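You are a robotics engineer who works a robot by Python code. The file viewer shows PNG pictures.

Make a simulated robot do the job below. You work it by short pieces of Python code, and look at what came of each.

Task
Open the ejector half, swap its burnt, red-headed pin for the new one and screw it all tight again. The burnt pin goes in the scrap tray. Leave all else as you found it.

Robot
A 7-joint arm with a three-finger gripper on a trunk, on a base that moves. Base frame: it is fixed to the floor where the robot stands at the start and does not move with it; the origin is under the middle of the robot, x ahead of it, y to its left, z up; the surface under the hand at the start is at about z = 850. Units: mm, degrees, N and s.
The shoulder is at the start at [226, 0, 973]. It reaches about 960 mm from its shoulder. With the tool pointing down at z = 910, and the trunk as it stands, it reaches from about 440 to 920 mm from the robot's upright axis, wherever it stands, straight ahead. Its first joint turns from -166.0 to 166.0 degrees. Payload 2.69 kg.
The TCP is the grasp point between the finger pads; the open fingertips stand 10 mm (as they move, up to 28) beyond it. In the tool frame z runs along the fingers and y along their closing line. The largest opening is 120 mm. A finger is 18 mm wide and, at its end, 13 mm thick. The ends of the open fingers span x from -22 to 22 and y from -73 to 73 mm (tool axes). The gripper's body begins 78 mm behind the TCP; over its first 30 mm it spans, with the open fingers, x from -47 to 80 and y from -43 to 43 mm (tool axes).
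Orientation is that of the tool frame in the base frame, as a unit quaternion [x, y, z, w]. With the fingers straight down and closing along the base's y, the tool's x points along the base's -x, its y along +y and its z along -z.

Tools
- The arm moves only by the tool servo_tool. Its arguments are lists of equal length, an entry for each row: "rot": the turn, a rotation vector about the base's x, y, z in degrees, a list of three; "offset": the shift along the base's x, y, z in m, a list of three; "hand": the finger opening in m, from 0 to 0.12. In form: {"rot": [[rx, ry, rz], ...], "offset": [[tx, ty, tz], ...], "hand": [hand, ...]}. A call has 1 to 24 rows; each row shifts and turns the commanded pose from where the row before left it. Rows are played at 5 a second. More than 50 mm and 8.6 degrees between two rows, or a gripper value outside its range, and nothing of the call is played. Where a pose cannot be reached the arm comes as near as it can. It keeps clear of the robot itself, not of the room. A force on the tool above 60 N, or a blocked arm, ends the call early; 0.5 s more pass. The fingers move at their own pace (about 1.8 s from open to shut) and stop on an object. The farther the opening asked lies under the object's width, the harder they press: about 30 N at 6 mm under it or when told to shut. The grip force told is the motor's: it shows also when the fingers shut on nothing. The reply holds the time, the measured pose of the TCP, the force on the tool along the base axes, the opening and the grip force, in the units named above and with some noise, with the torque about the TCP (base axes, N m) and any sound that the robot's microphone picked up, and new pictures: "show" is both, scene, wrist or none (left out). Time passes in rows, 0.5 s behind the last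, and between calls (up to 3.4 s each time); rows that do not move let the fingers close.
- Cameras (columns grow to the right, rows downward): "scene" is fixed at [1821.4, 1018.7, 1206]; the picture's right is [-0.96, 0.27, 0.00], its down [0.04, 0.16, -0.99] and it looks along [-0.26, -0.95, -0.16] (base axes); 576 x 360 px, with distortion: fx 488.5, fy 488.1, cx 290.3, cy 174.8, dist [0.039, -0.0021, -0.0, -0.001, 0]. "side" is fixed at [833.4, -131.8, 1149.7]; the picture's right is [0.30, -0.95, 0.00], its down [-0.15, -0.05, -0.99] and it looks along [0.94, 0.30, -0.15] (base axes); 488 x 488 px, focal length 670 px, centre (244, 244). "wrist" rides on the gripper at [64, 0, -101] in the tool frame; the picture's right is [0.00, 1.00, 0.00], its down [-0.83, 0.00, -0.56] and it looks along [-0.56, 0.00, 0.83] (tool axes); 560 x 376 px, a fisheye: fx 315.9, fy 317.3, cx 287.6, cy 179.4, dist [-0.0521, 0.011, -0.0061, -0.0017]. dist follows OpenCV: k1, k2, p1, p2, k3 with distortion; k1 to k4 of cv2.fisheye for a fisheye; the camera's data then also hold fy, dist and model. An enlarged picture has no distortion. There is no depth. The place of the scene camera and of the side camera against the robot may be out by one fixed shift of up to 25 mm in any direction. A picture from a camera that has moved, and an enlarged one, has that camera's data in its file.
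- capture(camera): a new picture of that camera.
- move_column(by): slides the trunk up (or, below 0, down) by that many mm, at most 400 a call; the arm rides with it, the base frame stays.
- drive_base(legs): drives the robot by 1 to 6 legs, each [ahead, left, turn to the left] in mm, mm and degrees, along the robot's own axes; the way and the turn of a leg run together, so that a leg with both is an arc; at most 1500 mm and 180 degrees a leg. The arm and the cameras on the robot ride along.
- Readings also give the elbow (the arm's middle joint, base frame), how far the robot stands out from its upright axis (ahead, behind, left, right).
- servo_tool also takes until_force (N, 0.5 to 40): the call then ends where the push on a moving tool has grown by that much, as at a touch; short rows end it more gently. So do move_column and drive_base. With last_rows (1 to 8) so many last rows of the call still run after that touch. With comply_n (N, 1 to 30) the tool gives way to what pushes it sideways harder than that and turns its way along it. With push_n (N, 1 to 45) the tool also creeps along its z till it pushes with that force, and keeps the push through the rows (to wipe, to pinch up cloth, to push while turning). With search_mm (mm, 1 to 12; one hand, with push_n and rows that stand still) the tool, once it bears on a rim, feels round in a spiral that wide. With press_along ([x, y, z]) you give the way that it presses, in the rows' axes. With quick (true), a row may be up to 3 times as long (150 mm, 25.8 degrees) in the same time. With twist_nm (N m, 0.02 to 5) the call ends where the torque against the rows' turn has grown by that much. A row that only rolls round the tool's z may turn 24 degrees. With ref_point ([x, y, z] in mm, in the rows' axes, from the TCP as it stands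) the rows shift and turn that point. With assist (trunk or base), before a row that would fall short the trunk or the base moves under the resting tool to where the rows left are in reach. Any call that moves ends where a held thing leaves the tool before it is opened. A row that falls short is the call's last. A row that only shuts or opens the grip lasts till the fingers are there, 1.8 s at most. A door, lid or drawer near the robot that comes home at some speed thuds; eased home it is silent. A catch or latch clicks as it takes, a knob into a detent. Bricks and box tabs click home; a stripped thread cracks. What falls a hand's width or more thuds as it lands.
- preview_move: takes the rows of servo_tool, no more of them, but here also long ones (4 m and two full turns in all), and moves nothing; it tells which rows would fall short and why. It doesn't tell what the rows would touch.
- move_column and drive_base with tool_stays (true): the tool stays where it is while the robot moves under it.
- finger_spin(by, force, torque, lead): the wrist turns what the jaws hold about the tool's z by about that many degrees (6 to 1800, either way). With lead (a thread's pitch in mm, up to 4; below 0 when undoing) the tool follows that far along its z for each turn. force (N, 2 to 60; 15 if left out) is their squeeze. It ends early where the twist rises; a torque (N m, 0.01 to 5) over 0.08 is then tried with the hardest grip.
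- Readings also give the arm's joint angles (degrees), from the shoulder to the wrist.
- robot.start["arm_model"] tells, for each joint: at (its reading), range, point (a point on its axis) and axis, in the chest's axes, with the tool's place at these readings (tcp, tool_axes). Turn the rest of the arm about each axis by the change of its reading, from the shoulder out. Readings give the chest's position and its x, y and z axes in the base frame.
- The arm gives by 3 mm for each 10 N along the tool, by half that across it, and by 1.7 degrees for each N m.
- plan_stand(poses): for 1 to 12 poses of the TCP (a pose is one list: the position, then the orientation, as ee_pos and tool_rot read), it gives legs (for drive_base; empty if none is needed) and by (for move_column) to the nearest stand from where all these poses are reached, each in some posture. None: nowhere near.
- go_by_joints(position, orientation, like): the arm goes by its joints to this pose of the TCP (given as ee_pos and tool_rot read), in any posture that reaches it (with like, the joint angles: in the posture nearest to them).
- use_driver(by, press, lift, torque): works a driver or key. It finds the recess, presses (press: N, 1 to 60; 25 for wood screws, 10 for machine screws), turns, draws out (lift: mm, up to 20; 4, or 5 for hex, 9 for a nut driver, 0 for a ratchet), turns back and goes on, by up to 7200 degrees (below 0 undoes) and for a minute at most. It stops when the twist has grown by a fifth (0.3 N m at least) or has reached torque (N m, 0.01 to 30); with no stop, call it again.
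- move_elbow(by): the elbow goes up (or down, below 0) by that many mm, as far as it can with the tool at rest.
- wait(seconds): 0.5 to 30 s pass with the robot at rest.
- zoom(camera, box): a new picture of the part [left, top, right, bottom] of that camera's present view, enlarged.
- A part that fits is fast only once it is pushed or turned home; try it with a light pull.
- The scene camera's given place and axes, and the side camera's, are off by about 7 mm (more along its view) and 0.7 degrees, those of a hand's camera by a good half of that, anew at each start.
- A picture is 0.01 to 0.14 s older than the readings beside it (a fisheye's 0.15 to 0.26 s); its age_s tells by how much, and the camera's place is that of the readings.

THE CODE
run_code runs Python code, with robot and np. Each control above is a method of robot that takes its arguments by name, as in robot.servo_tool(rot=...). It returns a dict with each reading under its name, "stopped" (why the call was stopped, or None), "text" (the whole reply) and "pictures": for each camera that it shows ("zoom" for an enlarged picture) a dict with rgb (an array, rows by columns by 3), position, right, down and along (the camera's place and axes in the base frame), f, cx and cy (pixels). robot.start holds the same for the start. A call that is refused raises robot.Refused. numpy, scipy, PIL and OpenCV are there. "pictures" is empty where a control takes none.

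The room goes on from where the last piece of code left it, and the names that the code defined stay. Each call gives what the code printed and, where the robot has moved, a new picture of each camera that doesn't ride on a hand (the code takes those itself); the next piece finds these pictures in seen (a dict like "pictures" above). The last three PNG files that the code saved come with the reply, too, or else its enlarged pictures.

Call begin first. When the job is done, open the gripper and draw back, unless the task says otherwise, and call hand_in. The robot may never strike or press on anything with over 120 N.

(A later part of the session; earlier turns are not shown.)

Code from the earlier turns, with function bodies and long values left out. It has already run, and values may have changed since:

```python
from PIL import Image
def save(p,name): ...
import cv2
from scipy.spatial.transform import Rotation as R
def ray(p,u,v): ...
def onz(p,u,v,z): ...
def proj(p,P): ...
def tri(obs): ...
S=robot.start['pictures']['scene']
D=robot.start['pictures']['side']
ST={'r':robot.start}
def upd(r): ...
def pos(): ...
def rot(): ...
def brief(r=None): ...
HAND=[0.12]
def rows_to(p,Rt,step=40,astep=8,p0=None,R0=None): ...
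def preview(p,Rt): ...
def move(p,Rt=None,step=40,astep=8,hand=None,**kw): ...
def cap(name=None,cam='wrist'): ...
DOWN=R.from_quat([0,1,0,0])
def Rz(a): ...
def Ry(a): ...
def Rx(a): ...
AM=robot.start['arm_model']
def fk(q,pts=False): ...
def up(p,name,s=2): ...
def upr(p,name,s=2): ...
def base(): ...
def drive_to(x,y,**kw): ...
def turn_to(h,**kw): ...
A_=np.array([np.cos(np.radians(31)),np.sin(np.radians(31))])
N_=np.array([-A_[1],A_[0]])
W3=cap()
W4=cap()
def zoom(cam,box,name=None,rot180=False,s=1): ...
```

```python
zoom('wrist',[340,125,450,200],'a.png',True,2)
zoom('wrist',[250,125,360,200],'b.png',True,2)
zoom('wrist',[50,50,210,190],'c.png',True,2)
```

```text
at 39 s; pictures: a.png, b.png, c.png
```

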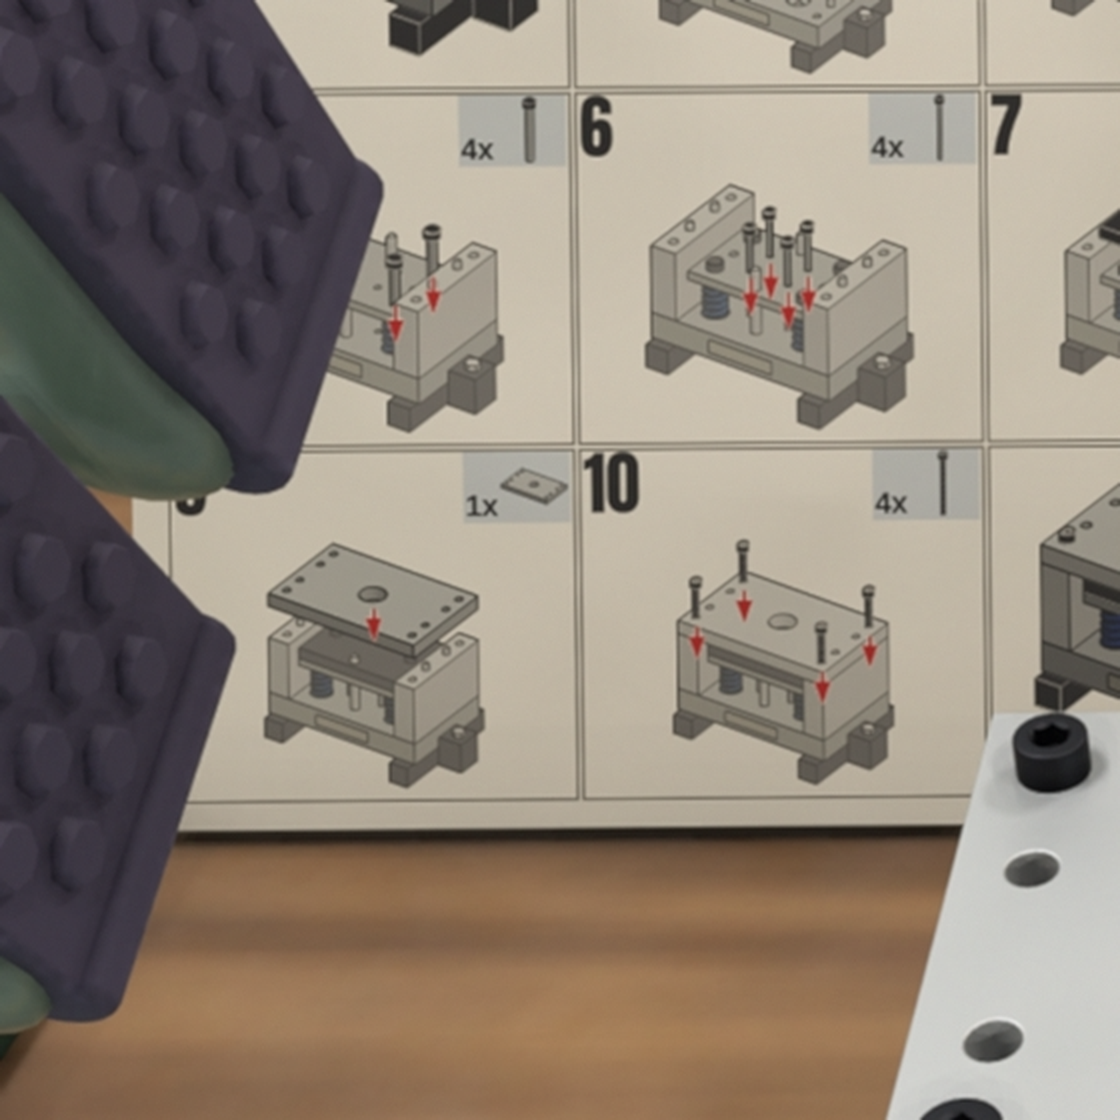

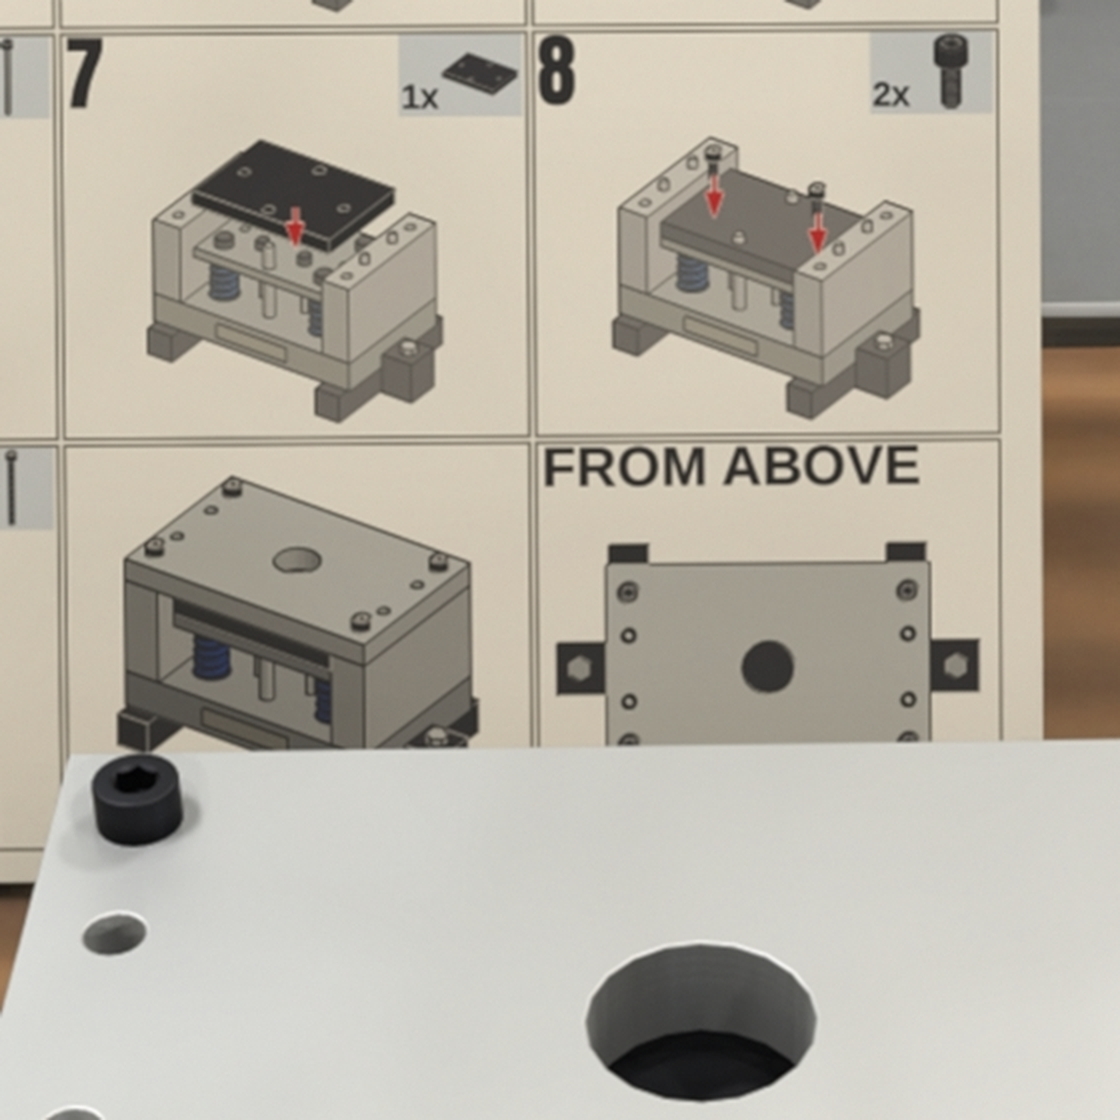

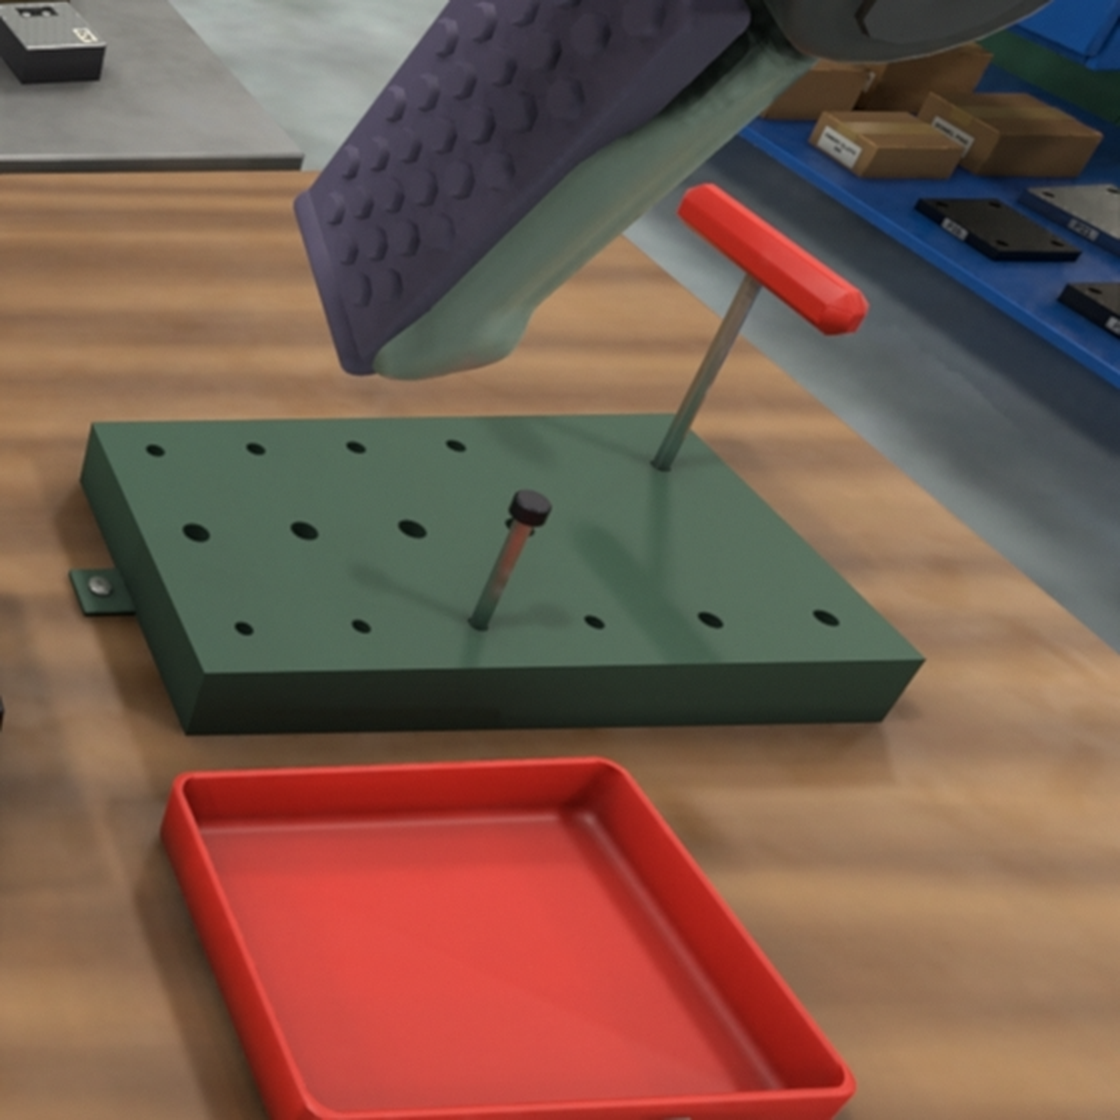

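```python
def AN(P): return np.array([P[:2]@A_,P[:2]@N_,P[2]])
for n,(a,b) in dict(s_fr=((452,188),(328,201)),s_br=((472,276),(356,193)),hole=((582,230),(310,195)),pin=((224,230),(456,242)),keybase=((183,253),(550,281))).items():
    X,e=tri([(W4,a[0]/2,a[1]/2),(S,*b)]);print(n,X,e,AN(X))
for n,uv in dict(c1=(430,171),c2=(733,166),c3=(710,286),c4=(458,289),s1=(452,188),s2=(711,186),s3=(694,274),s4=(472,276)).items():
    P=onz(W4,uv[0]/2,uv[1]/2,980 if n[0]=='c' else 986);print(n,P,AN(P))
for n,uv in dict(r1=(988,28),r2=(1055,52),tr1=(170,50),tr2=(362,112)).items():
    P=onz(W4,uv[0]/2,uv[1]/2,860);print(n,P,AN(P))
from scipy.optimize import least_squares
RNG=np.array(AM['range'])
def ik(p,Rm,q0):
    def f(q):
        t,a=fk(q);return np.r_[(t-p),200*R.from_matrix(a@Rm.T).as_rotvec(),0.002*(q-q0)]
    s=least_squares(f,np.clip(q0,RNG[:,0]+1.01,RNG[:,1]-1.01),bounds=(RNG[:,0]+1,RNG[:,1]-1),max_nfev=60)
    return s.x,np.linalg.norm(s.fun[:6])
for zz in (880,1000,1130,1170):
    out=[]
    for rr in (200,250,300,350,400,450,500,550,600,650,700):
        q,e=ik(np.array([100+rr,0,zz-1036.]),DOWN.as_matrix(),np.array([-50,115,45,90,45,100,100.]))
        out.append((rr,round(e)))
    print(zz,out)
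```

```text
s_fr [1500.397  135.075  997.242] [2.51, 2.51] [1355.66  -656.979  997.242]
s_br [1421.86    89.379  999.499] [2.95, 2.95] [1264.806 -655.699  999.499]
hole [1503.966   38.462  992.231] [0.57, 0.57] [1308.96  -741.631  992.231]
pin [1322.991  301.538  949.271] [2.06, 2.06] [1289.328 -422.922  949.271]
keybase [1183.839  369.121  890.813] [1.09, 1.09] [1204.859 -293.324  890.813]
c1 [1495.806  150.749  980.   ] [1359.798 -641.18   980.   ]
c2 [1598.762  -23.004  980.   ] [1358.558 -843.142  980.   ]
c3 [1486.222  -92.194  980.   ] [1226.457 -844.487  980.   ]
c4 [1380.838   86.662  980.   ] [1228.244 -636.901  980.   ]
s1 [1493.072  132.72   986.   ] [1348.168 -655.226  986.   ]
s2 [1579.817  -17.666  986.   ] [1345.069 -828.809  986.   ]
s3 [1497.531  -65.742  986.   ] [1249.775 -827.637  986.   ]
s4 [1409.886   84.817  986.   ] [1252.192 -653.442  986.   ]
r1 [1796.169 -189.92   860.   ] [ 1441.801 -1087.889   860.   ]
r2 [1839.129 -266.472  860.   ] [ 1439.198 -1175.632   860.   ]
tr1 [1435.801  407.508  860.   ] [1440.604 -390.19   860.   ]
tr2 [1425.972  211.966  860.   ] [1331.467 -552.74   860.   ]
880 [(200, 43), (250, 10), (300, 0), (350, 0), (400, 0), (450, 0), (500, 0), (550, 0), (600, 0), (650, 0), (700, 0)]
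1000 [(200, 0), (250, 0), (300, 0), (350, 0), (400, 0), (450, 0), (500, 0), (550, 0), (600, 0), (650, 0), (700, 4)]
1130 [(200, 0), (250, 0), (300, 0), (350, 0), (400, 0), (450, 0), (500, 0), (550, 0), (600, 0), (650, 4), (700, 34)]
1170 [(200, 0), (250, 0), (300, 0), (350, 0), (400, 0), (450, 0), (500, 1), (550, 4), (600, 7), (650, 17), (700, 47)]
at 39 s; pictures: none, as the robot has not moved
```

```python
print('board top',AN(tri([(S,424,128),(D,356,244)])[0]))
r=upd(robot.move_column(by=63)); brief(); print(r['trunk travel left (down, up)'])
turn_to(-149)
HW=211.0
def setW(o,h):
    global OW,RW,HW
    HW=h;OW=np.array([o[0],o[1],0.]);RW=Rz(h)
setW(1300*A_-742*N_,211)
def w2b(P): return RW.apply(np.array(P,float))+OW
def b2w(P): return RW.inv().apply(np.array(P,float)-OW)
def TO(yaw=0,pitch=0,roll=0): return RW*Rz(yaw)*Ry(-pitch)*Rx(roll)*DOWN
def wpos(): return b2w(pos())
def wrot():
    Rr=RW.inv()*rot()*DOWN.inv()
    z=Rr.apply([0,0,1]); x=Rr.apply([1,0,0])
    return np.array([np.degrees(np.arctan2(x[1],x[0])),np.degrees(z[0]),np.degrees(z[1])])
def wb():
    r=ST['r'];print('t',r['t'],'W',wpos().round(1),'yaw/lean',wrot().round(1),'F',RW.inv().apply(r['force']).round(1),'T',RW.inv().apply(r['ft_torque']).round(2),'gap',r['finger_gap'],'gf',r['gripper_force'],'q',np.round(r['joint angles']).astype(int),'stop',r['stopped'])
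def wm(P,Rt=None,**kw):
    r=move(w2b(P),Rt,**kw); return r
wb()
preview(w2b([-280,0,1170]),TO())
```

```text
board top [ 947.584 -672.185 1110.128]
t 39.9 pos [1696.4, 150.2, 1290.1] q [0.945, 0.243, -0.212, 0.053] F [0.0, 0.2, -0.4] T [0.04, 0.01, -0.03] gap 120.0 gf 0.1 stop None
[-613.0, 0.0]
base [2242.3  452.9 -149.2] None
t 40.8 W [-232.2   26.4 1290.2] yaw/lean [  0.1 -24.6   0.1] F [-0.5  0.4 -0.4] T [-0.01  0.01 -0.02] gap 120.0 gf 0.1 q [-60 124  40  92  68 115 128] stop None
every row is in reach
at 41 s; pictures: scene, side
```

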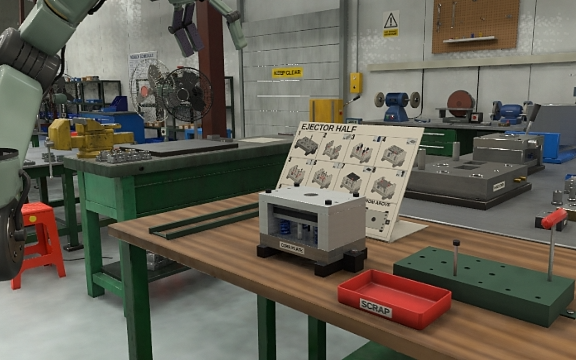

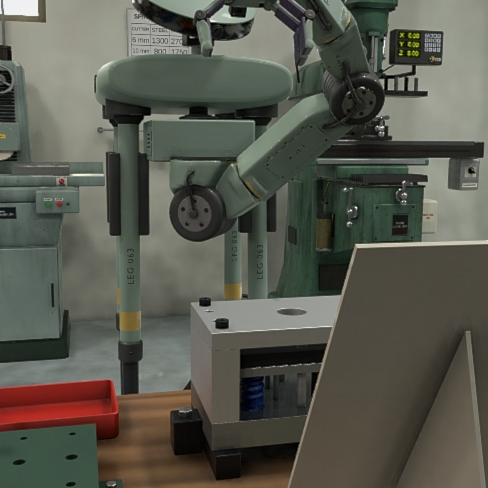

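```python
wm([-280,0,1170],TO()); wb()
B=w2b([-610,-25,0]); drive_to(B[0],B[1]); wb(); print(b2w([*base()[:2],0]), ST['r']['trunk travel left (down, up)'])
W5=cap();up(W5,'a.png')
```

```text
t 42.1 W [-278.7   -0.4 1168.4] yaw/lean [ 0.1  0.2 -0.2] F [-1.   0.6  0.2] T [-0.   -0.02  0.01] gap 120.0 gf 0.1 q [-58 119  52 102  49 115 116] stop None
base [2003.2  364.7 -149.1] None
t 44.2 W [ -33.5  -50.3 1169. ] yaw/lean [-0.   0.1 -0. ] F [-0.3  0.7  0. ] T [0.01 0.02 0.01] gap 120.0 gf 0.1 q [-58 119  52 102  49 115 116] stop None
[-604.912  -22.885    0.   ] [-613.0, 0.0]
at 44 s; pictures: scene, side, a.png
```

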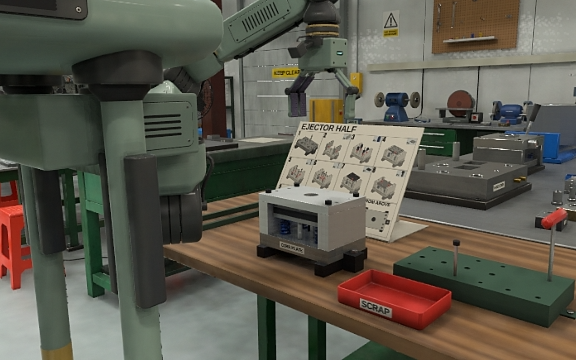

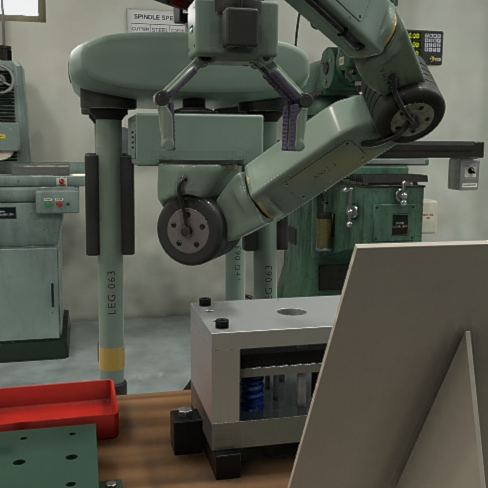

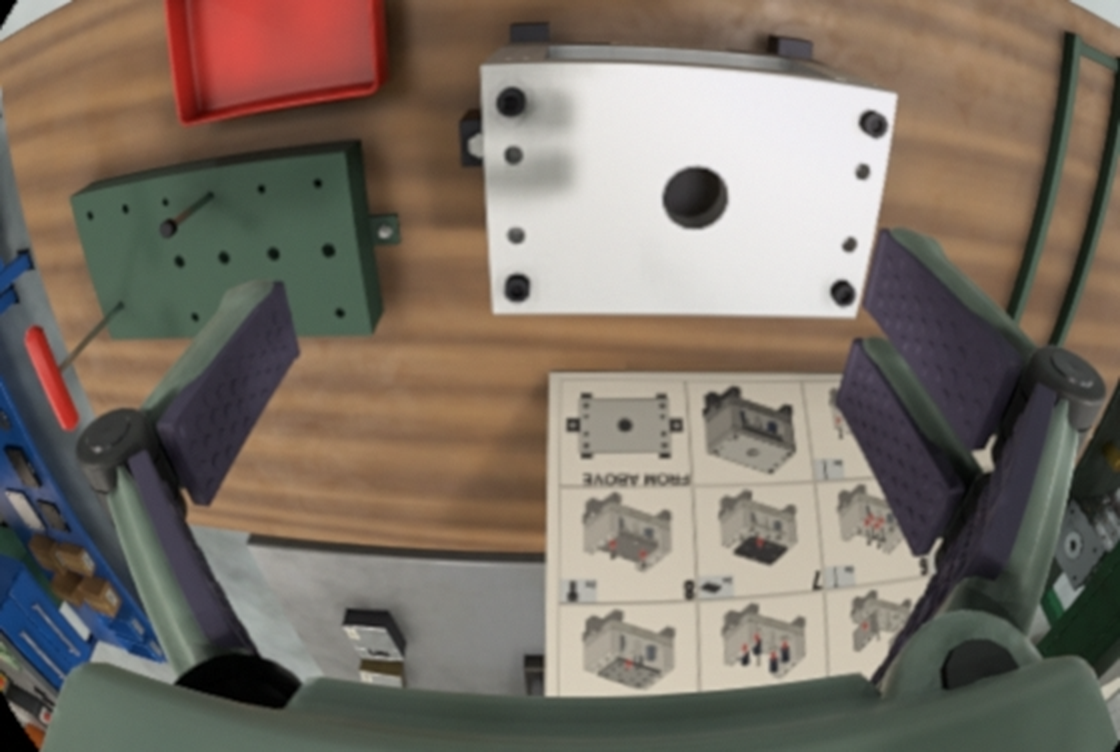

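```python
def zoom_at(P,half=60,cam='wrist',full=None,name=None,rot180=False,s=1):
    full=full or cap(cam=cam)
    u,v=proj(full,w2b(P))[0]
    H,Wd=full['rgb'].shape[:2]
    u=np.clip(u,half,Wd-half);v=np.clip(v,half,H-half)
    z=zoom(cam,[u-half,v-half,u+half,v+half],name,rot180,s)
    z['full']={k:v for k,v in full.items() if k!='rgb'}
    z['tcp']=pos();z['R']=rot()
    return z
def still(t=0.5):
    return upd(robot.wait(seconds=t))
CAL=[]
for yaw,z,back in [(0,1150,95),(0,1085,50),(-40,1120,70),(45,1120,70),(90,1130,80),(135,1110,60),(180,1130,70)]:
    d=Rz(yaw).apply([1,0,0])
    wm(np.array([-5,0,z])-back*d,TO(yaw)); still(); wb()
    f=cap(); zz=zoom_at([-5,0,990],150,full=f); zz['fullpic']=f; CAL.append(zz)
ims=[np.asarray(c['rgb']) for c in CAL]; print([i.shape for i in ims])
def mosaic(ims,name,cols=3,size=None):
    ims=[np.asarray(i).astype('uint8') for i in ims]
    if size: ims=[cv2.resize(i,size,interpolation=cv2.INTER_CUBIC) for i in ims]
    h=max(i.shape[0] for i in ims);w=max(i.shape[1] for i in ims)
    M=np.zeros((h*int(np.ceil(len(ims)/cols)),w*cols,3),'uint8')
    for k,i in enumerate(ims): M[k//cols*h:k//cols*h+i.shape[0],k%cols*w:k%cols*w+i.shape[1]]=i
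    Image.fromarray(M).save(name)
mosaic(ims,'a.png',4,(400,400))
print({k:v for k,v in CAL[0].items() if k not in('rgb','fullpic')})
```

```text
t 45.7 W [-104.5    1.9 1149. ] yaw/lean [-0.1  0.3  0. ] F [0.3 0.2 0.1] T [-0.01 -0.01 -0.01] gap 120.0 gf 0.0 q [-73 114  43 115  44 115 116] stop None
t 47.3 W [ -51.7    1.2 1084.8] yaw/lean [0.1 0.  0.1] F [0.5 0.2 0.5] T [0.03 0.02 0.01] gap 120.0 gf 0.1 q [-69 110  54 117  54 110 119] stop None
t 49.4 W [ -56.6   44.8 1121.5] yaw/lean [-40.1  -0.1   0.4] F [ 0.   0.6 -0.4] T [ 0.01  0.   -0.01] gap 120.0 gf 0.1 q [-74 110  49 112  52 115 165] stop None
t 52.5 W [ -53.9  -51.  1119.7] yaw/lean [45.   0.4 -0.3] F [-0.4  0.1 -0.2] T [ 0.    0.   -0.01] gap 120.0 gf 0.0 q [-65 120  54 113  47 106  71] stop None
t 54.7 W [  -4.9  -78.2 1131. ] yaw/lean [89.9 -0.6  0.1] F [-0.1  0.1  0.4] T [0.01 0.03 0.02] gap 120.0 gf 0.1 q [-56 121  60 104  52 107  27] stop None
t 56.8 W [  38.4  -44.4 1109.6] yaw/lean [135.    0.4   0.3] F [-0.1 -0.6  0.6] T [ 0.02 -0.01  0.03] gap 120.0 gf 0.0 q [-57 120  66  99  55 106  -9] stop None
t 59.0 W [  63.1    1.8 1129.8] yaw/lean [180.   -0.1  -0.1] F [ 0.8 -0.   0.3] T [0.   0.   0.02] gap 120.0 gf 0.1 q [-59 122  68  92  56 108 -45] stop None
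[(560, 560, 3), (560, 560, 3), (560, 560, 3), (560, 560, 3), (560, 560, 3), (560, 560, 3), (560, 560, 3)]
{'position': array([1640.6,  117.8, 1250.4]), 'right': array([ 0.52 , -0.854, -0.002]), 'down': array([-0.711, -0.433,  0.554]), 'along': array([-0.474, -0.287, -0.833]), 'f': 475.0, 'cx': 285.9, 'cy': 303.4, 'age_s': 0.23, 'full': {'position': array([1640.6,  117.8, 1250.4]), 'right': array([ 0.52 , -0.854, -0.002]), 'down': array([-0.711, -0.433,  0.554]), 'along': array([-0.474, -0.287, -0.833]), 'f': 315.9, 'cx': 287.6, 'cy': 179.4, 'fy': 317.3, 'dist': array([-0.052,  0.011, -0.006, -0.002]), 'model': 'fisheye', 'age_s': 0.23}, 'tcp': array([1587. ,   85.7, 1149. ]), 'R': Rotation.from_matrix(array([[ 0.858,  0.513,  0.003],
                            [ 0.513, -0.858,  0.003],
                            [ 0.004, -0.001, -1.   ]]))}
at 59 s; pictures: scene, side, a.png
```

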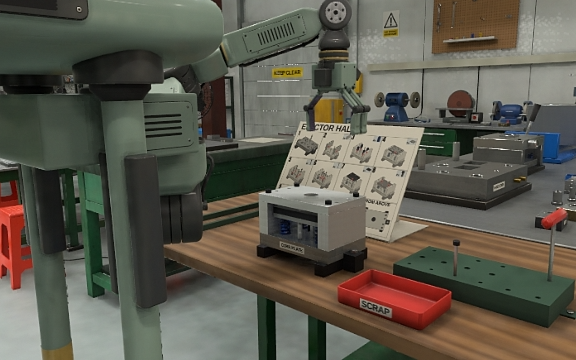

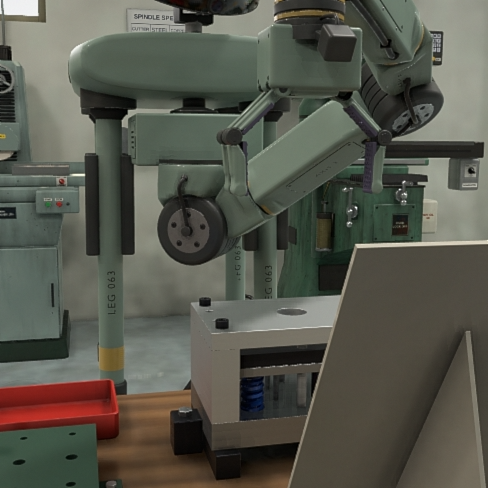

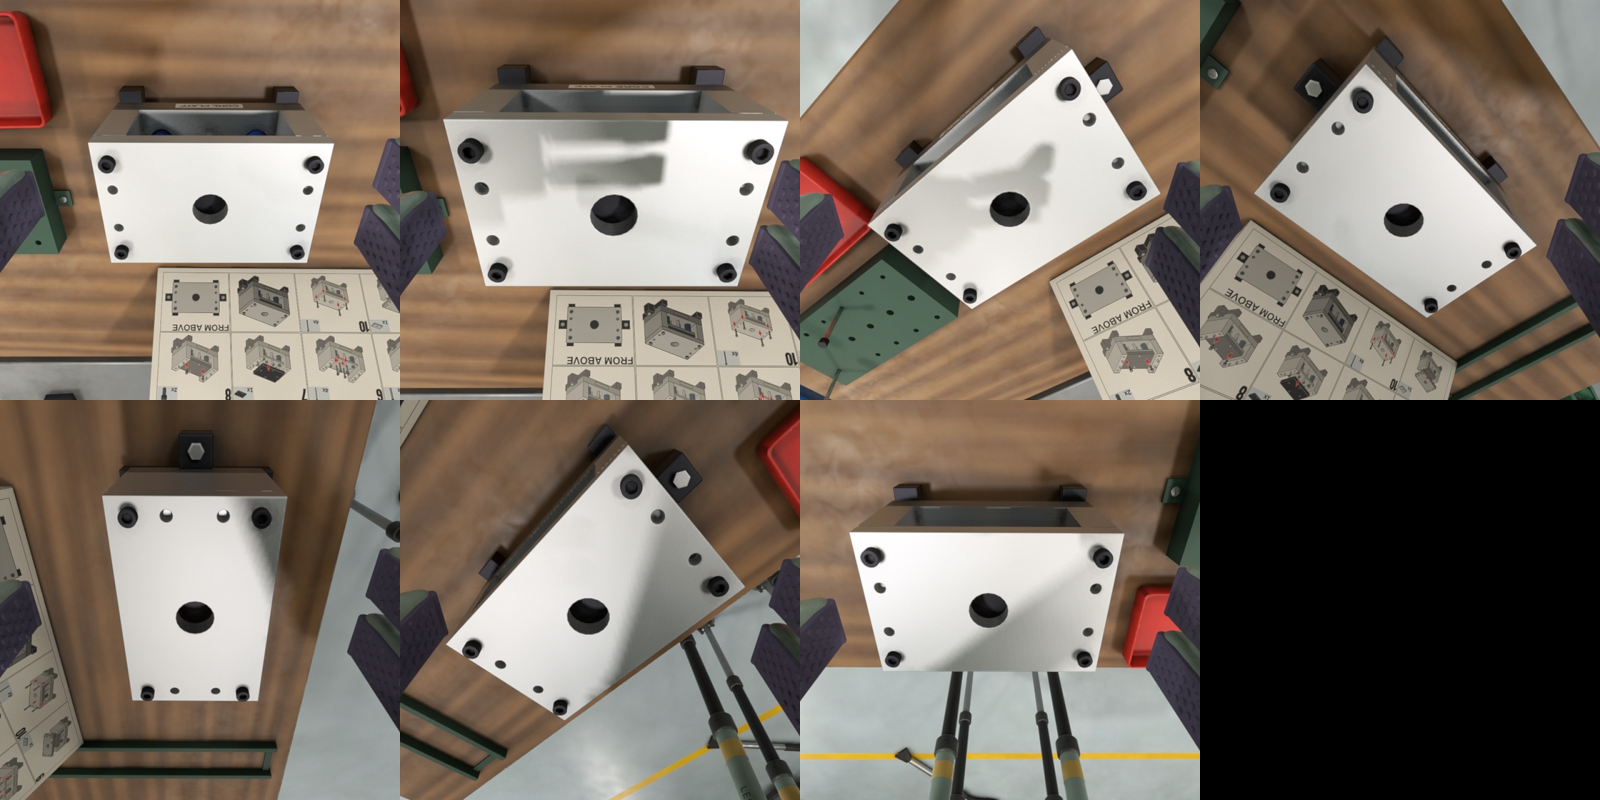

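```python
from scipy.ndimage import map_coordinates, gaussian_filter
CORR=np.zeros(6)
def fix(p,c=None):
    c=CORR if c is None else c
    q=dict(p);M=np.array([p['right'],p['down'],p['along']]).T
    U,_,Vt=np.linalg.svd(M);M=U@Vt
    q['position']=np.array(p['position'])+M@c[:3]
    M2=M@R.from_rotvec(np.radians(c[3:6])).as_matrix()
    q['right'],q['down'],q['along']=M2.T
    return q
def pinrays(p,uv):
    uv=np.atleast_2d(uv)
    d=np.c_[(uv[:,0]-p['cx'])/p['f'],(uv[:,1]-p['cy'])/p.get('fy',p['f']),np.ones(len(uv))]@np.array([p['right'],p['down'],p['along']])
    return np.array(p['position']),d
def onzW(p,uv,z):
    o,d=pinrays(p,uv);return b2w(o+d*((z-o[2])/d[:,2])[:,None])
def projW(p,P): return proj(p,w2b(P))
C0=np.array([[(89,143),(334,143),(307,262),(111,262)],[(44,120),(388,121),(337,285),(85,285)],[(68,226),(271,49),(360,193),(173,308)],[(182,60),(336,245),(228,318),(54,193)],[(287,96),(259,301),(133,300),(103,95)],[(345,186),(164,319),(46,246),(228,45)],[(295,270),(85,270),(50,133),(324,133)]])*1.4
def corners(m):
    x,y,z,a,L,Wd=m[:6]
    return Rz(a).apply([[-Wd/2,-L/2,0],[-Wd/2,L/2,0],[Wd/2,L/2,0],[Wd/2,-L/2,0]])+[x,y,z]
def res(v):
    return np.concatenate([(projW(fix(c,v[:6]),corners(v[6:]))-C0[i]).ravel() for i,c in enumerate(CAL)])
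s=least_squares(res,np.r_[np.zeros(6),-5,0,990,0,190,120]);print(s.x,np.std(s.fun));v0=s.x
def edge(gray,uv,n,rng=3.0,sign=-1):
    t=np.arange(-rng,rng+.01,0.1)
    P=uv[:,None,:]+t[None,:,None]*n[:,None,:]
    g=map_coordinates(gray,[P[...,1],P[...,0]],order=3,mode='nearest')
    dg=np.gradient(g,axis=1)*10
    dg=dg*sign if sign else np.abs(dg)
    k=dg.argmax(1)
    return uv+t[k][:,None]*n,dg.max(1)
def gray(p): return gaussian_filter(np.asarray(p['rgb'],float).mean(2),0.6)
def curve_obs(p,P,Nn,rng=3,sign=-1,thr=10,g=None):
    uv=projW(p,P);n=projW(p,P+0.2*Nn)-uv;
    tng=np.cross(Nn,[0,0,1.]);tt=projW(p,P+0.2*tng)-uv;nn=np.c_[tt[:,1],-tt[:,0]];nn*=np.sign((nn*n).sum(1))[:,None];nn/=np.linalg.norm(nn,axis=1)[:,None]
    e,sg=edge(gray(p) if g is None else g,uv,nn,rng,sign)
    H,Wd=p['rgb'].shape[:2]
    ok=(sg>thr)&(e[:,0]>2)&(e[:,0]<Wd-3)&(e[:,1]>2)&(e[:,1]<H-3)
    return e[ok]
def circ(c,r,n=24):
    a=np.arange(n)*2*np.pi/n;N=np.c_[np.cos(a),np.sin(a),0*a];return np.array(c)+r*N,N
def ortho(p,c,half,z,res=0.1):
    n=int(2*half/res);xs=c[0]+half-(np.arange(n)+.5)*res;ys=c[1]+half-(np.arange(n)+.5)*res
    X,Y=np.meshgrid(xs,ys,indexing='ij');uv=projW(p,np.c_[X.ravel(),Y.ravel(),np.full(X.size,z)]).reshape(n,n,2).astype('float32')
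    return cv2.remap(np.asarray(p['rgb']).astype('uint8'),uv[...,0],uv[...,1],cv2.INTER_CUBIC)
mosaic([ortho(fix(c,v0[:6]),[0,0],110,v0[8],0.4) for c in CAL[:6]],'a.png')
```

```text
[  -0.964   59.724  -81.362    0.253    0.071    2.57    -1.523    9.304 1094.904   -2.609  193.028  124.873] 2.834849933462227
at 59 s; pictures: a.png
```

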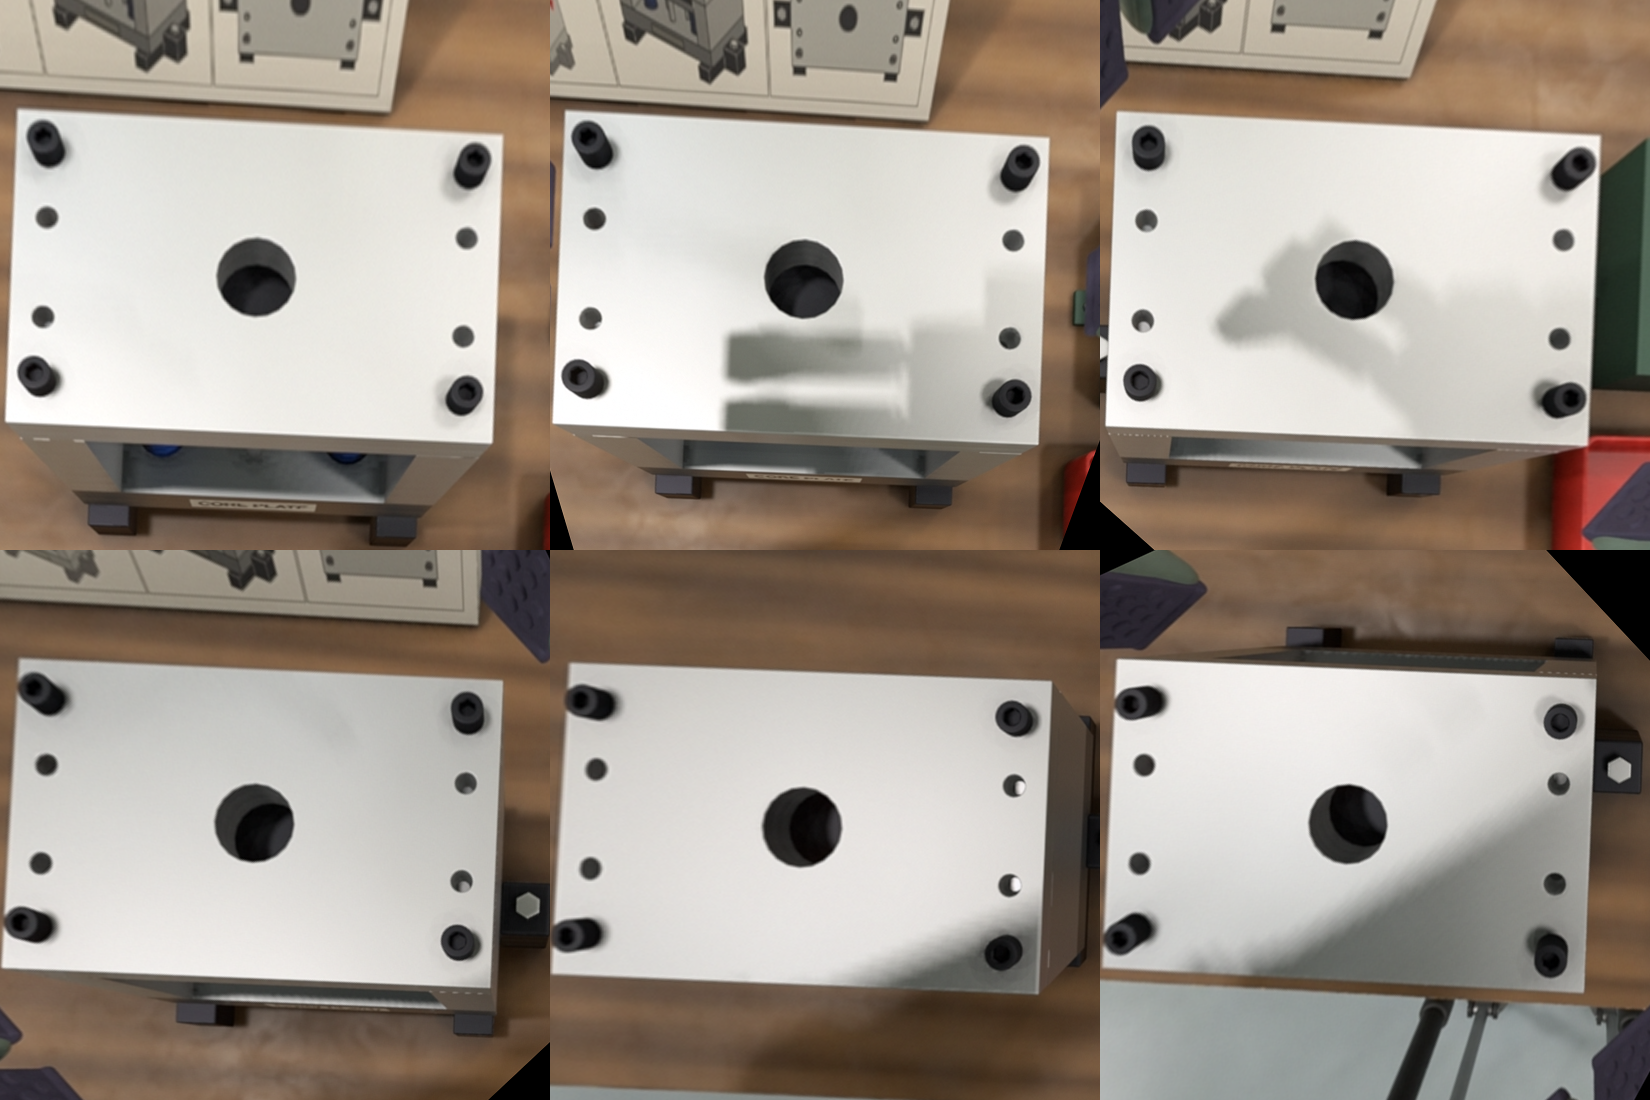

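```python
def hole_uv(p,guess,zp=990):
    P,Nn=circ([guess[0],guess[1],zp],15.7,36)
    e=curve_obs(p,P,-Nn,rng=9)
    (cx,cy),ax,an=cv2.fitEllipse(e.astype('float32'));return np.array([cx,cy])
for i in range(8):
    r=still(0.5); z=robot.zoom(camera='wrist',box=[180,80,380,280])['pictures']['zoom']
    g=np.asarray(z['rgb']).mean(2); u,v=projW(z,[-5,0,990])[0].astype(int); m=g[v-70:v+70,u-70:u+70]<110; yy,xx=np.nonzero(m)
    print(wpos().round(2),wrot().round(2),base(),b2w(r['chest position']).round(1),r['joint angles'],b2w(z['position']).round(1),(xx.mean()+u-70).round(2),(yy.mean()+v-70).round(2))
```

```text
[  63.06    1.7  1129.8 ] [179.96  -0.14  -0.08] [2002.7  364.6 -149.1] [-480.9  -22.1 1036.4] [-58.9, 121.6, 67.7, 91.8, 56.1, 107.7, -44.7] [ 127.4    0.4 1232.3] 273.4 197.31
[  63.06    1.7  1129.8 ] [179.96  -0.14  -0.08] [2002.7  364.6 -149.1] [-480.9  -22.1 1036.4] [-58.9, 121.6, 67.7, 91.8, 56.1, 107.7, -44.7] [ 127.4    0.5 1232.3] 273.68 197.3
[  63.06    1.7  1129.8 ] [179.96  -0.14  -0.08] [2002.7  364.6 -149.1] [-480.9  -22.1 1036.4] [-58.9, 121.6, 67.7, 91.8, 56.1, 107.7, -44.7] [ 127.4    0.5 1232.3] 273.71 197.32
[  63.06    1.7  1129.8 ] [179.96  -0.14  -0.08] [2002.7  364.6 -149.1] [-480.9  -22.1 1036.4] [-58.9, 121.6, 67.7, 91.8, 56.1, 107.7, -44.7] [ 127.4    0.5 1232.3] 273.74 197.32
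[  63.06    1.7  1129.8 ] [179.96  -0.14  -0.08] [2002.7  364.6 -149.1] [-480.9  -22.1 1036.4] [-58.9, 121.6, 67.7, 91.8, 56.1, 107.7, -44.7] [ 127.5    0.4 1232.3] 273.4 197.34
[  63.06    1.7  1129.8 ] [179.96  -0.14  -0.08] [2002.7  364.6 -149.1] [-480.9  -22.1 1036.4] [-58.9, 121.6, 67.7, 91.8, 56.1, 107.7, -44.7] [ 127.5    0.4 1232.3] 273.39 197.31
[  63.06    1.7  1129.8 ] [179.96  -0.14  -0.08] [2002.7  364.6 -149.1] [-480.9  -22.1 1036.4] [-58.9, 121.6, 67.7, 91.8, 56.1, 107.7, -44.7] [ 127.4    0.5 1232.3] 273.66 197.32
[  63.11    1.78 1129.8 ] [179.96  -0.14  -0.08] [2002.7  364.6 -149.1] [-480.9  -22.1 1036.4] [-58.9, 121.6, 67.7, 91.8, 56.1, 107.7, -44.7] [ 127.4    0.5 1232.3] 273.78 197.35
at 63 s; pictures: scene, side, 100_zoom.png, 102_zoom.png, 104_zoom.png
```

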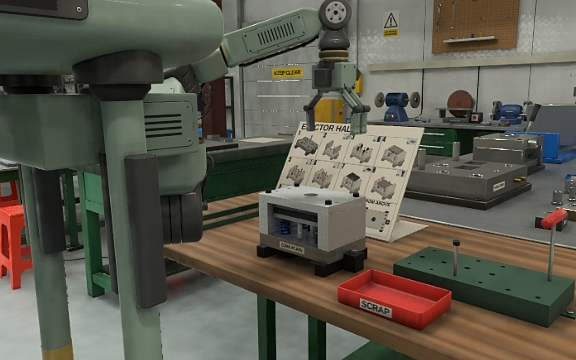

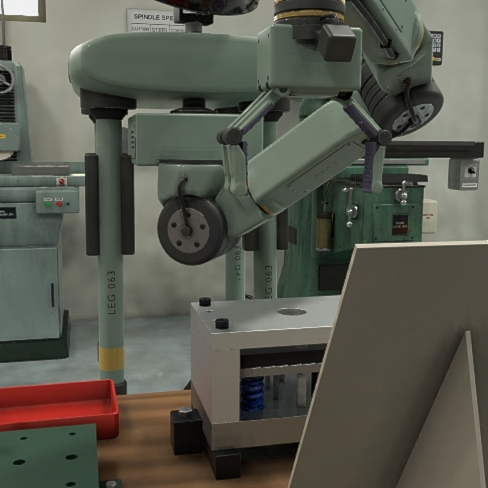

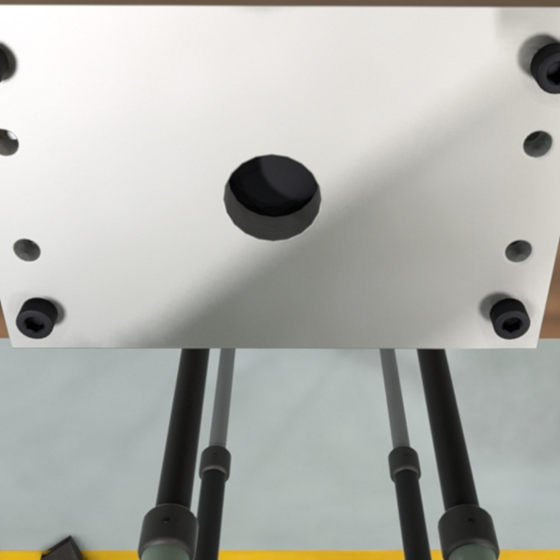

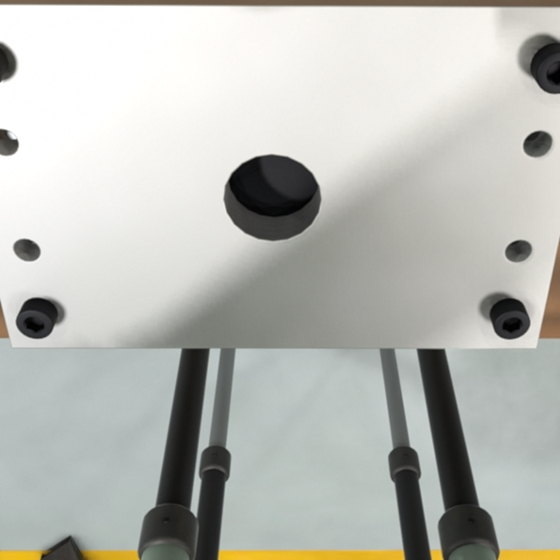

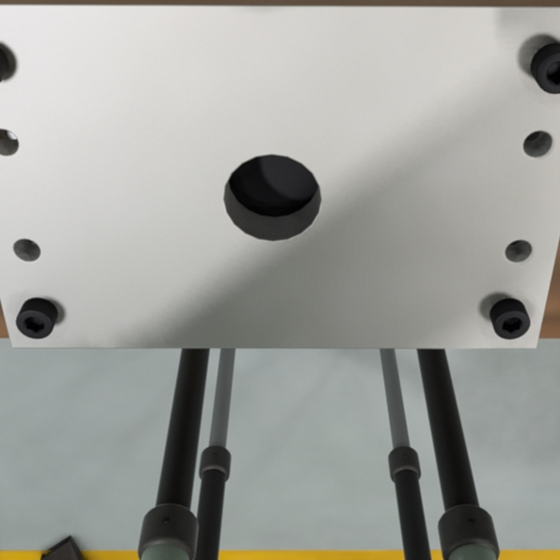

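```python
for c in CAL:
    M=np.array([c['right'],c['down'],c['along']]).T
    print(c['R'].inv().apply(c['position']-c['tcp']).round(2), R.from_matrix(c['R'].inv().as_matrix()@M).as_euler('xyz',degrees=True).round(2), c['f'],c['cx'],c['cy'])
# per-view PnP with edges
L_,W_=193.,125.
def model_pts(L,Wd,rh=15.7):
    t=np.linspace(-.36,.36,25);out=[]
    out.append(('x',-1,np.c_[0*t-Wd/2,t*L,0*t],np.tile([-1.,0,0],(25,1))))
    out.append(('x',1,np.c_[0*t+Wd/2,t*L,0*t],np.tile([1.,0,0],(25,1))))
    t=np.linspace(-.25,.25,15)
    out.append(('y',-1,np.c_[t*Wd,0*t-L/2,0*t],np.tile([0,-1.,0],(15,1))))
    out.append(('y',1,np.c_[t*Wd,0*t+L/2,0*t],np.tile([0,1.,0],(15,1))))
    P,Nn=circ([0,0,0],rh,30);out.append(('c',0,P,-Nn))
    return out
def pcam(c,x):
    q=dict(c);q['position']=w2b(x[:3]);M=(RW*R.from_rotvec(x[3:6])).as_matrix();q['right'],q['down'],q['along']=M.T;return q
PX=[];OBS=[]
for i,c in enumerate(CAL):
    M=np.array([c['right'],c['down'],c['along']]).T
    x=np.r_[b2w(c['position'])-[-5,0,990],(RW.inv()*R.from_matrix(M)).as_rotvec()]
    s=least_squares(lambda x:(projW(pcam(c,x),corners([0,0,0,0,L_,W_]))-C0[i]).ravel(),x);PX.append(s.x)
    q=pcam(c,s.x);OBS.append([(k,sg,curve_obs(q,P,Nn,rng=3.5,thr=6)) for k,sg,P,Nn in model_pts(L_,W_)])
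def eres(q,obs,L,Wd,rh,m=(0,0,0,0)):
    out=[]
    for k,sg,e in obs:
        if len(e)==0: continue
        P=Rz(-m[3]).apply(onzW(q,e,m[2])-np.array(m[:3]))
        out.append(P[:,0]-sg*Wd/2 if k=='x' else P[:,1]-sg*L/2 if k=='y' else np.hypot(P[:,0],P[:,1])-rh)
    return np.concatenate(out)
def allres(v):
    return np.concatenate([eres(pcam(c,v[2+6*i:8+6*i]),OBS[i],L_,v[0],v[1]) for i,c in enumerate(CAL)])
s=least_squares(allres,np.r_[W_,15.7,np.ravel(PX)],loss='soft_l1',f_scale=0.15,x_scale='jac');print(s.x[:2],np.std(s.fun),np.median(np.abs(s.fun)))
PX=s.x[2:].reshape(-1,6)
for c,x in zip(CAL,PX):
    M=np.array([c['right'],c['down'],c['along']]).T
    Rrep=RW.inv()*R.from_matrix(M)
    print((b2w(c['position'])-x[:3]).round(2),np.degrees((Rrep*R.from_rotvec(x[3:]).inv()).as_rotvec()).round(2),x[:3].round(1))
```

```text
[  62.92   -0.16 -101.12] [-33.89  -0.04  89.54] 475.0 285.9 303.4
[  64.97   -0.74 -100.66] [-33.87   0.13  89.84] 463.9 283.5 331.6
[  64.4    -2.12 -100.9 ] [-33.86  -0.06  89.59] 463.1 278.9 333.7
[  63.99   -0.41 -100.74] [-33.69  -0.03  89.81] 467.5 278.9 322.9
[  66.05   -0.33 -101.22] [-33.72   0.13  89.79] 470.0 278.9 316.4
[  64.05   -0.65 -100.17] [-33.83   0.02  89.81] 464.9 285.8 329.7
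[  64.56    1.12 -102.34] [-33.66   0.15  89.76] 460.5 281.2 340.1
[123.737  15.623] 0.3277026255254337 0.032865377772139936
[ -6.41   9.48 996.64] [-0.42 -0.09 -0.04] [-160.5   -7.5  253.8]
[ -6.67   9.78 995.04] [-0.33 -0.2  -0.12] [-109.9   -9.2  190.5]
[ -4.13  11.63 996.6 ] [-0.37  0.39 -0.07] [-103.4   73.7  225.4]
[ -15.97   18.34 1000.88] [-2.46 -1.7  -1.66] [ -82.2 -115.4  219.6]
[ -2.63   4.65 997.54] [-0.12 -0.41 -0.19] [  -3.  -148.8  234.8]
[  0.11   6.2  996.11] [ 0.3  -0.43 -0.25] [ 84.7 -94.9 213.6]
[  2.21   8.32 997.31] [ 0.29 -0.11 -0.19] [125.2  -7.8 235. ]
at 63 s; pictures: none, as the robot has not moved
```

```python
W_=123.7
def mrep(c,cc,m):
    return fix(c,cc)
v=np.array([0,0,0,0,0,0,-3,8,996.5,0,193,123.7,15.6])
def getobs(v,rng):
    O=[]
    for c in CAL:
        q=fix(c,v[:6]);m=v[6:10]
        O.append([(k,sg,curve_obs(q,Rz(m[3]).apply(P)+m[:3],Rz(m[3]).apply(Nn),rng=rng,thr=6)) for k,sg,P,Nn in model_pts(v[10],v[11],v[12])])
    return O
def gres(v):
    return np.concatenate([eres(fix(c,v[:6]),OBS[i],v[10],v[11],v[12],v[6:10]) for i,c in enumerate(CAL)]+[0.05*v[:3]])
for rng in (14,6,3):
    OBS=getobs(v,rng);s=least_squares(gres,v,loss='soft_l1',f_scale=0.3,x_scale='jac');v=s.x;print(v,np.std(s.fun),np.median(np.abs(s.fun)))
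for i,c in enumerate(CAL):
    f=lambda d:eres(fix(c,v[:6]),OBS[i],v[10],v[11],v[12],v[6:10]+d)
    s=least_squares(f,np.zeros(4),loss='soft_l1',f_scale=0.1);print(i,s.x,np.median(np.abs(s.fun)))
```

```text
[ -1.182  -3.701  12.041   0.349   0.527   0.04   -1.675   9.156 979.987   0.093 195.688 125.419  15.858] 0.703263987157726 0.24634427675525927
[ -1.157  -3.575  11.942   0.328   0.523   0.047  -1.675   9.143 980.432   0.091 195.508 125.301  15.827] 0.43939286285091794 0.25426929582210356
[ -1.165  -3.515  11.819   0.326   0.524   0.046  -1.676   9.144 980.561   0.091 195.528 125.313  15.826] 0.3929039003696671 0.25513789282412347
0 [0.015 0.097 0.034 0.113] 0.07856590848951583
1 [-0.323  0.387 -0.059 -0.009] 0.04862194423693289
2 [-0.065 -0.719  0.078  0.021] 0.06669690875742873
3 [ 0.482  0.596 -0.596  0.047] 0.05878466973697982
4 [-0.039 -0.567  0.486  0.023] 0.11134094217922197
5 [-0.026  0.706 -0.323 -0.144] 0.06543822288317358
6 [ 0.345 -0.487  0.768 -0.067] 0.056373431940610175
at 63 s; pictures: none, as the robot has not moved
```

```python
CORR=np.array([-1.165,3.05,2.0,0.326,0.524,0.046])
V0=v.copy(); V0[:6]=CORR; V0[8]=992.3
def plate_meas(c,v,rng=5):
    q=fix(c,v[:6]);d=np.zeros(4)
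    for rg in (rng*2,3):
        m=v[6:10]+d
        O=[(k,sg,curve_obs(q,Rz(m[3]).apply(P)+m[:3],Rz(m[3]).apply(Nn),rng=rg,thr=6)) for k,sg,P,Nn in model_pts(v[10],v[11],v[12])]
        s=least_squares(lambda d:eres(q,O,v[10],v[11],v[12],v[6:10]+d),d,loss='soft_l1',f_scale=0.1);d=s.x
    return d,np.median(np.abs(s.fun))
wm([-65,9,1100],TO(0));still()
def step(d,rv=(0,0,0),n=1,**kw):
    d=RW.apply(np.array(d,float))/1000/n;rv=RW.apply(np.array(rv,float))/n
    return upd(robot.servo_tool(rot=[list(rv)]*n,offset=[list(d)]*n,hand=[HAND[0]]*n,**kw))
tot=np.zeros(3)
for d in [(0,0,0),(0,0,0),(.5,0,0),(.5,0,0),(0,1,0),(0,0,1),(5,0,0),(0,5,0),(0,0,5),(-6,-6,-6),(20,20,0),(-20,-20,0),(0,0,30),(0,0,-30)]:
    step(d);p1=wpos();still();tot+=d
    c=zoom_at([-2,9,990],160);dd,e=plate_meas(c,V0)
    cp=b2w(c['position'])
    print(tot,'ee',(p1-tot).round(2),(wpos()-tot).round(2),'cam',(cp-tot).round(2),'plate',dd.round(2),'truecam',(cp-tot-dd[:3]).round(2),wrot().round(2))
mosaic([c['rgb']],'a.png',1)
```

```text
[0. 0. 0.] ee [ -63.64    7.13 1100.  ] [ -63.64    7.13 1100.  ] cam [-127.22    5.2  1201.7 ] plate [ 1.11 -0.62  0.63 -0.05] truecam [-128.33    5.82 1201.07] [ 0.32 -0.17 -0.19]
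[0. 0. 0.] ee [ -63.64    7.13 1100.  ] [ -63.64    7.13 1100.  ] cam [-127.22    5.2  1201.8 ] plate [ 1.11 -0.63  0.72 -0.05] truecam [-128.32    5.83 1201.08] [ 0.32 -0.17 -0.19]
[0.5 0.  0. ] ee [ -65.17    8.91 1100.7 ] [ -65.26    8.96 1100.7 ] cam [-128.75    6.4  1202.1 ] plate [0.5  0.08 0.76 0.01] truecam [-129.24    6.31 1201.34] [ 0.32 -0.17 -0.19]
[1. 0. 0.] ee [ -65.76    8.96 1100.7 ] [ -65.76    8.96 1100.7 ] cam [-129.25    6.4  1202.1 ] plate [0.48 0.12 0.74 0.01] truecam [-129.72    6.28 1201.36] [ 0.32 -0.17 -0.19]
[1. 1. 0.] ee [ -64.54    8.63 1099.6 ] [ -64.59    8.55 1099.6 ] cam [-130.21    6.91 1201.7 ] plate [-0.42  0.86  0.39 -0.03] truecam [-129.78    6.04 1201.31] [ 0.32 -0.17 -0.19]
[1. 1. 1.] ee [ -64.52    7.69 1099.7 ] [ -64.52    7.69 1099.6 ] cam [-129.09    5.65 1201.3 ] plate [ 0.09 -0.59  0.07 -0.06] truecam [-129.19    6.25 1201.23] [ 0.32 -0.17 -0.19]
[6. 1. 1.] ee [ -64.22    7.19 1099.4 ] [ -64.5     7.12 1099.5 ] cam [-130.41    6.36 1202.1 ] plate [-0.42  0.51  0.1   0.09] truecam [-129.98    5.84 1202.  ] [ 0.32 -0.17 -0.19]
[6. 6. 1.] ee [ -65.8     7.33 1101.7 ] [ -65.8     7.33 1101.7 ] cam [-130.3     5.61 1202.7 ] plate [-0.1  -0.25  0.6  -0.03] truecam [-130.2     5.86 1202.1 ] [ 0.32 -0.17 -0.19]
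[6. 6. 6.] ee [ -63.19    7.98 1100.7 ] [ -63.24    7.9  1100.3 ] cam [-128.67    5.8  1202.  ] plate [-0.01 -0.42  0.74 -0.08] truecam [-128.66    6.22 1201.26] [ 0.32 -0.17 -0.19]
[0. 0. 0.] ee [ -65.41    8.66 1100.8 ] [ -65.36    8.74 1100.9 ] cam [-128.71    6.21 1202.4 ] plate [ 1.44 -0.52  0.17  0.  ] truecam [-130.15    6.73 1202.23] [ 0.32 -0.17 -0.19]
[20. 20.  0.] ee [ -67.22    6.89 1101.3 ] [ -67.37    6.63 1101.4 ] cam [-132.34    5.3  1202.5 ] plate [-0.98  0.38  1.19 -0.05] truecam [-131.35    4.93 1201.31] [ 0.32 -0.17 -0.19]
[0. 0. 0.] ee [ -65.48    9.51 1101.6 ] [ -65.32    9.77 1101.5 ] cam [-130.25    8.3  1202.3 ] plate [-0.05  0.52 -0.07  0.13] truecam [-130.21    7.78 1202.37] [ 0.32 -0.06 -0.22]
[ 0.  0. 30.] ee [ -62.18    8.59 1100.4 ] [ -62.48    8.88 1100.7 ] cam [-128.54    7.27 1203.  ] plate [-1.35 -0.33  0.48 -0.01] truecam [-127.19    7.6  1202.52] [ 0.32 -0.06 -0.22]
[0. 0. 0.] ee [ -61.79    7.88 1101.1 ] [ -61.82    8.02 1101.4 ] cam [-127.42    6.02 1202.6 ] plate [-1.18 -0.59  0.06  0.09] truecam [-126.24    6.61 1202.54] [ 0.32 -0.06 -0.22]
at 84 s; pictures: scene, side, a.png
```

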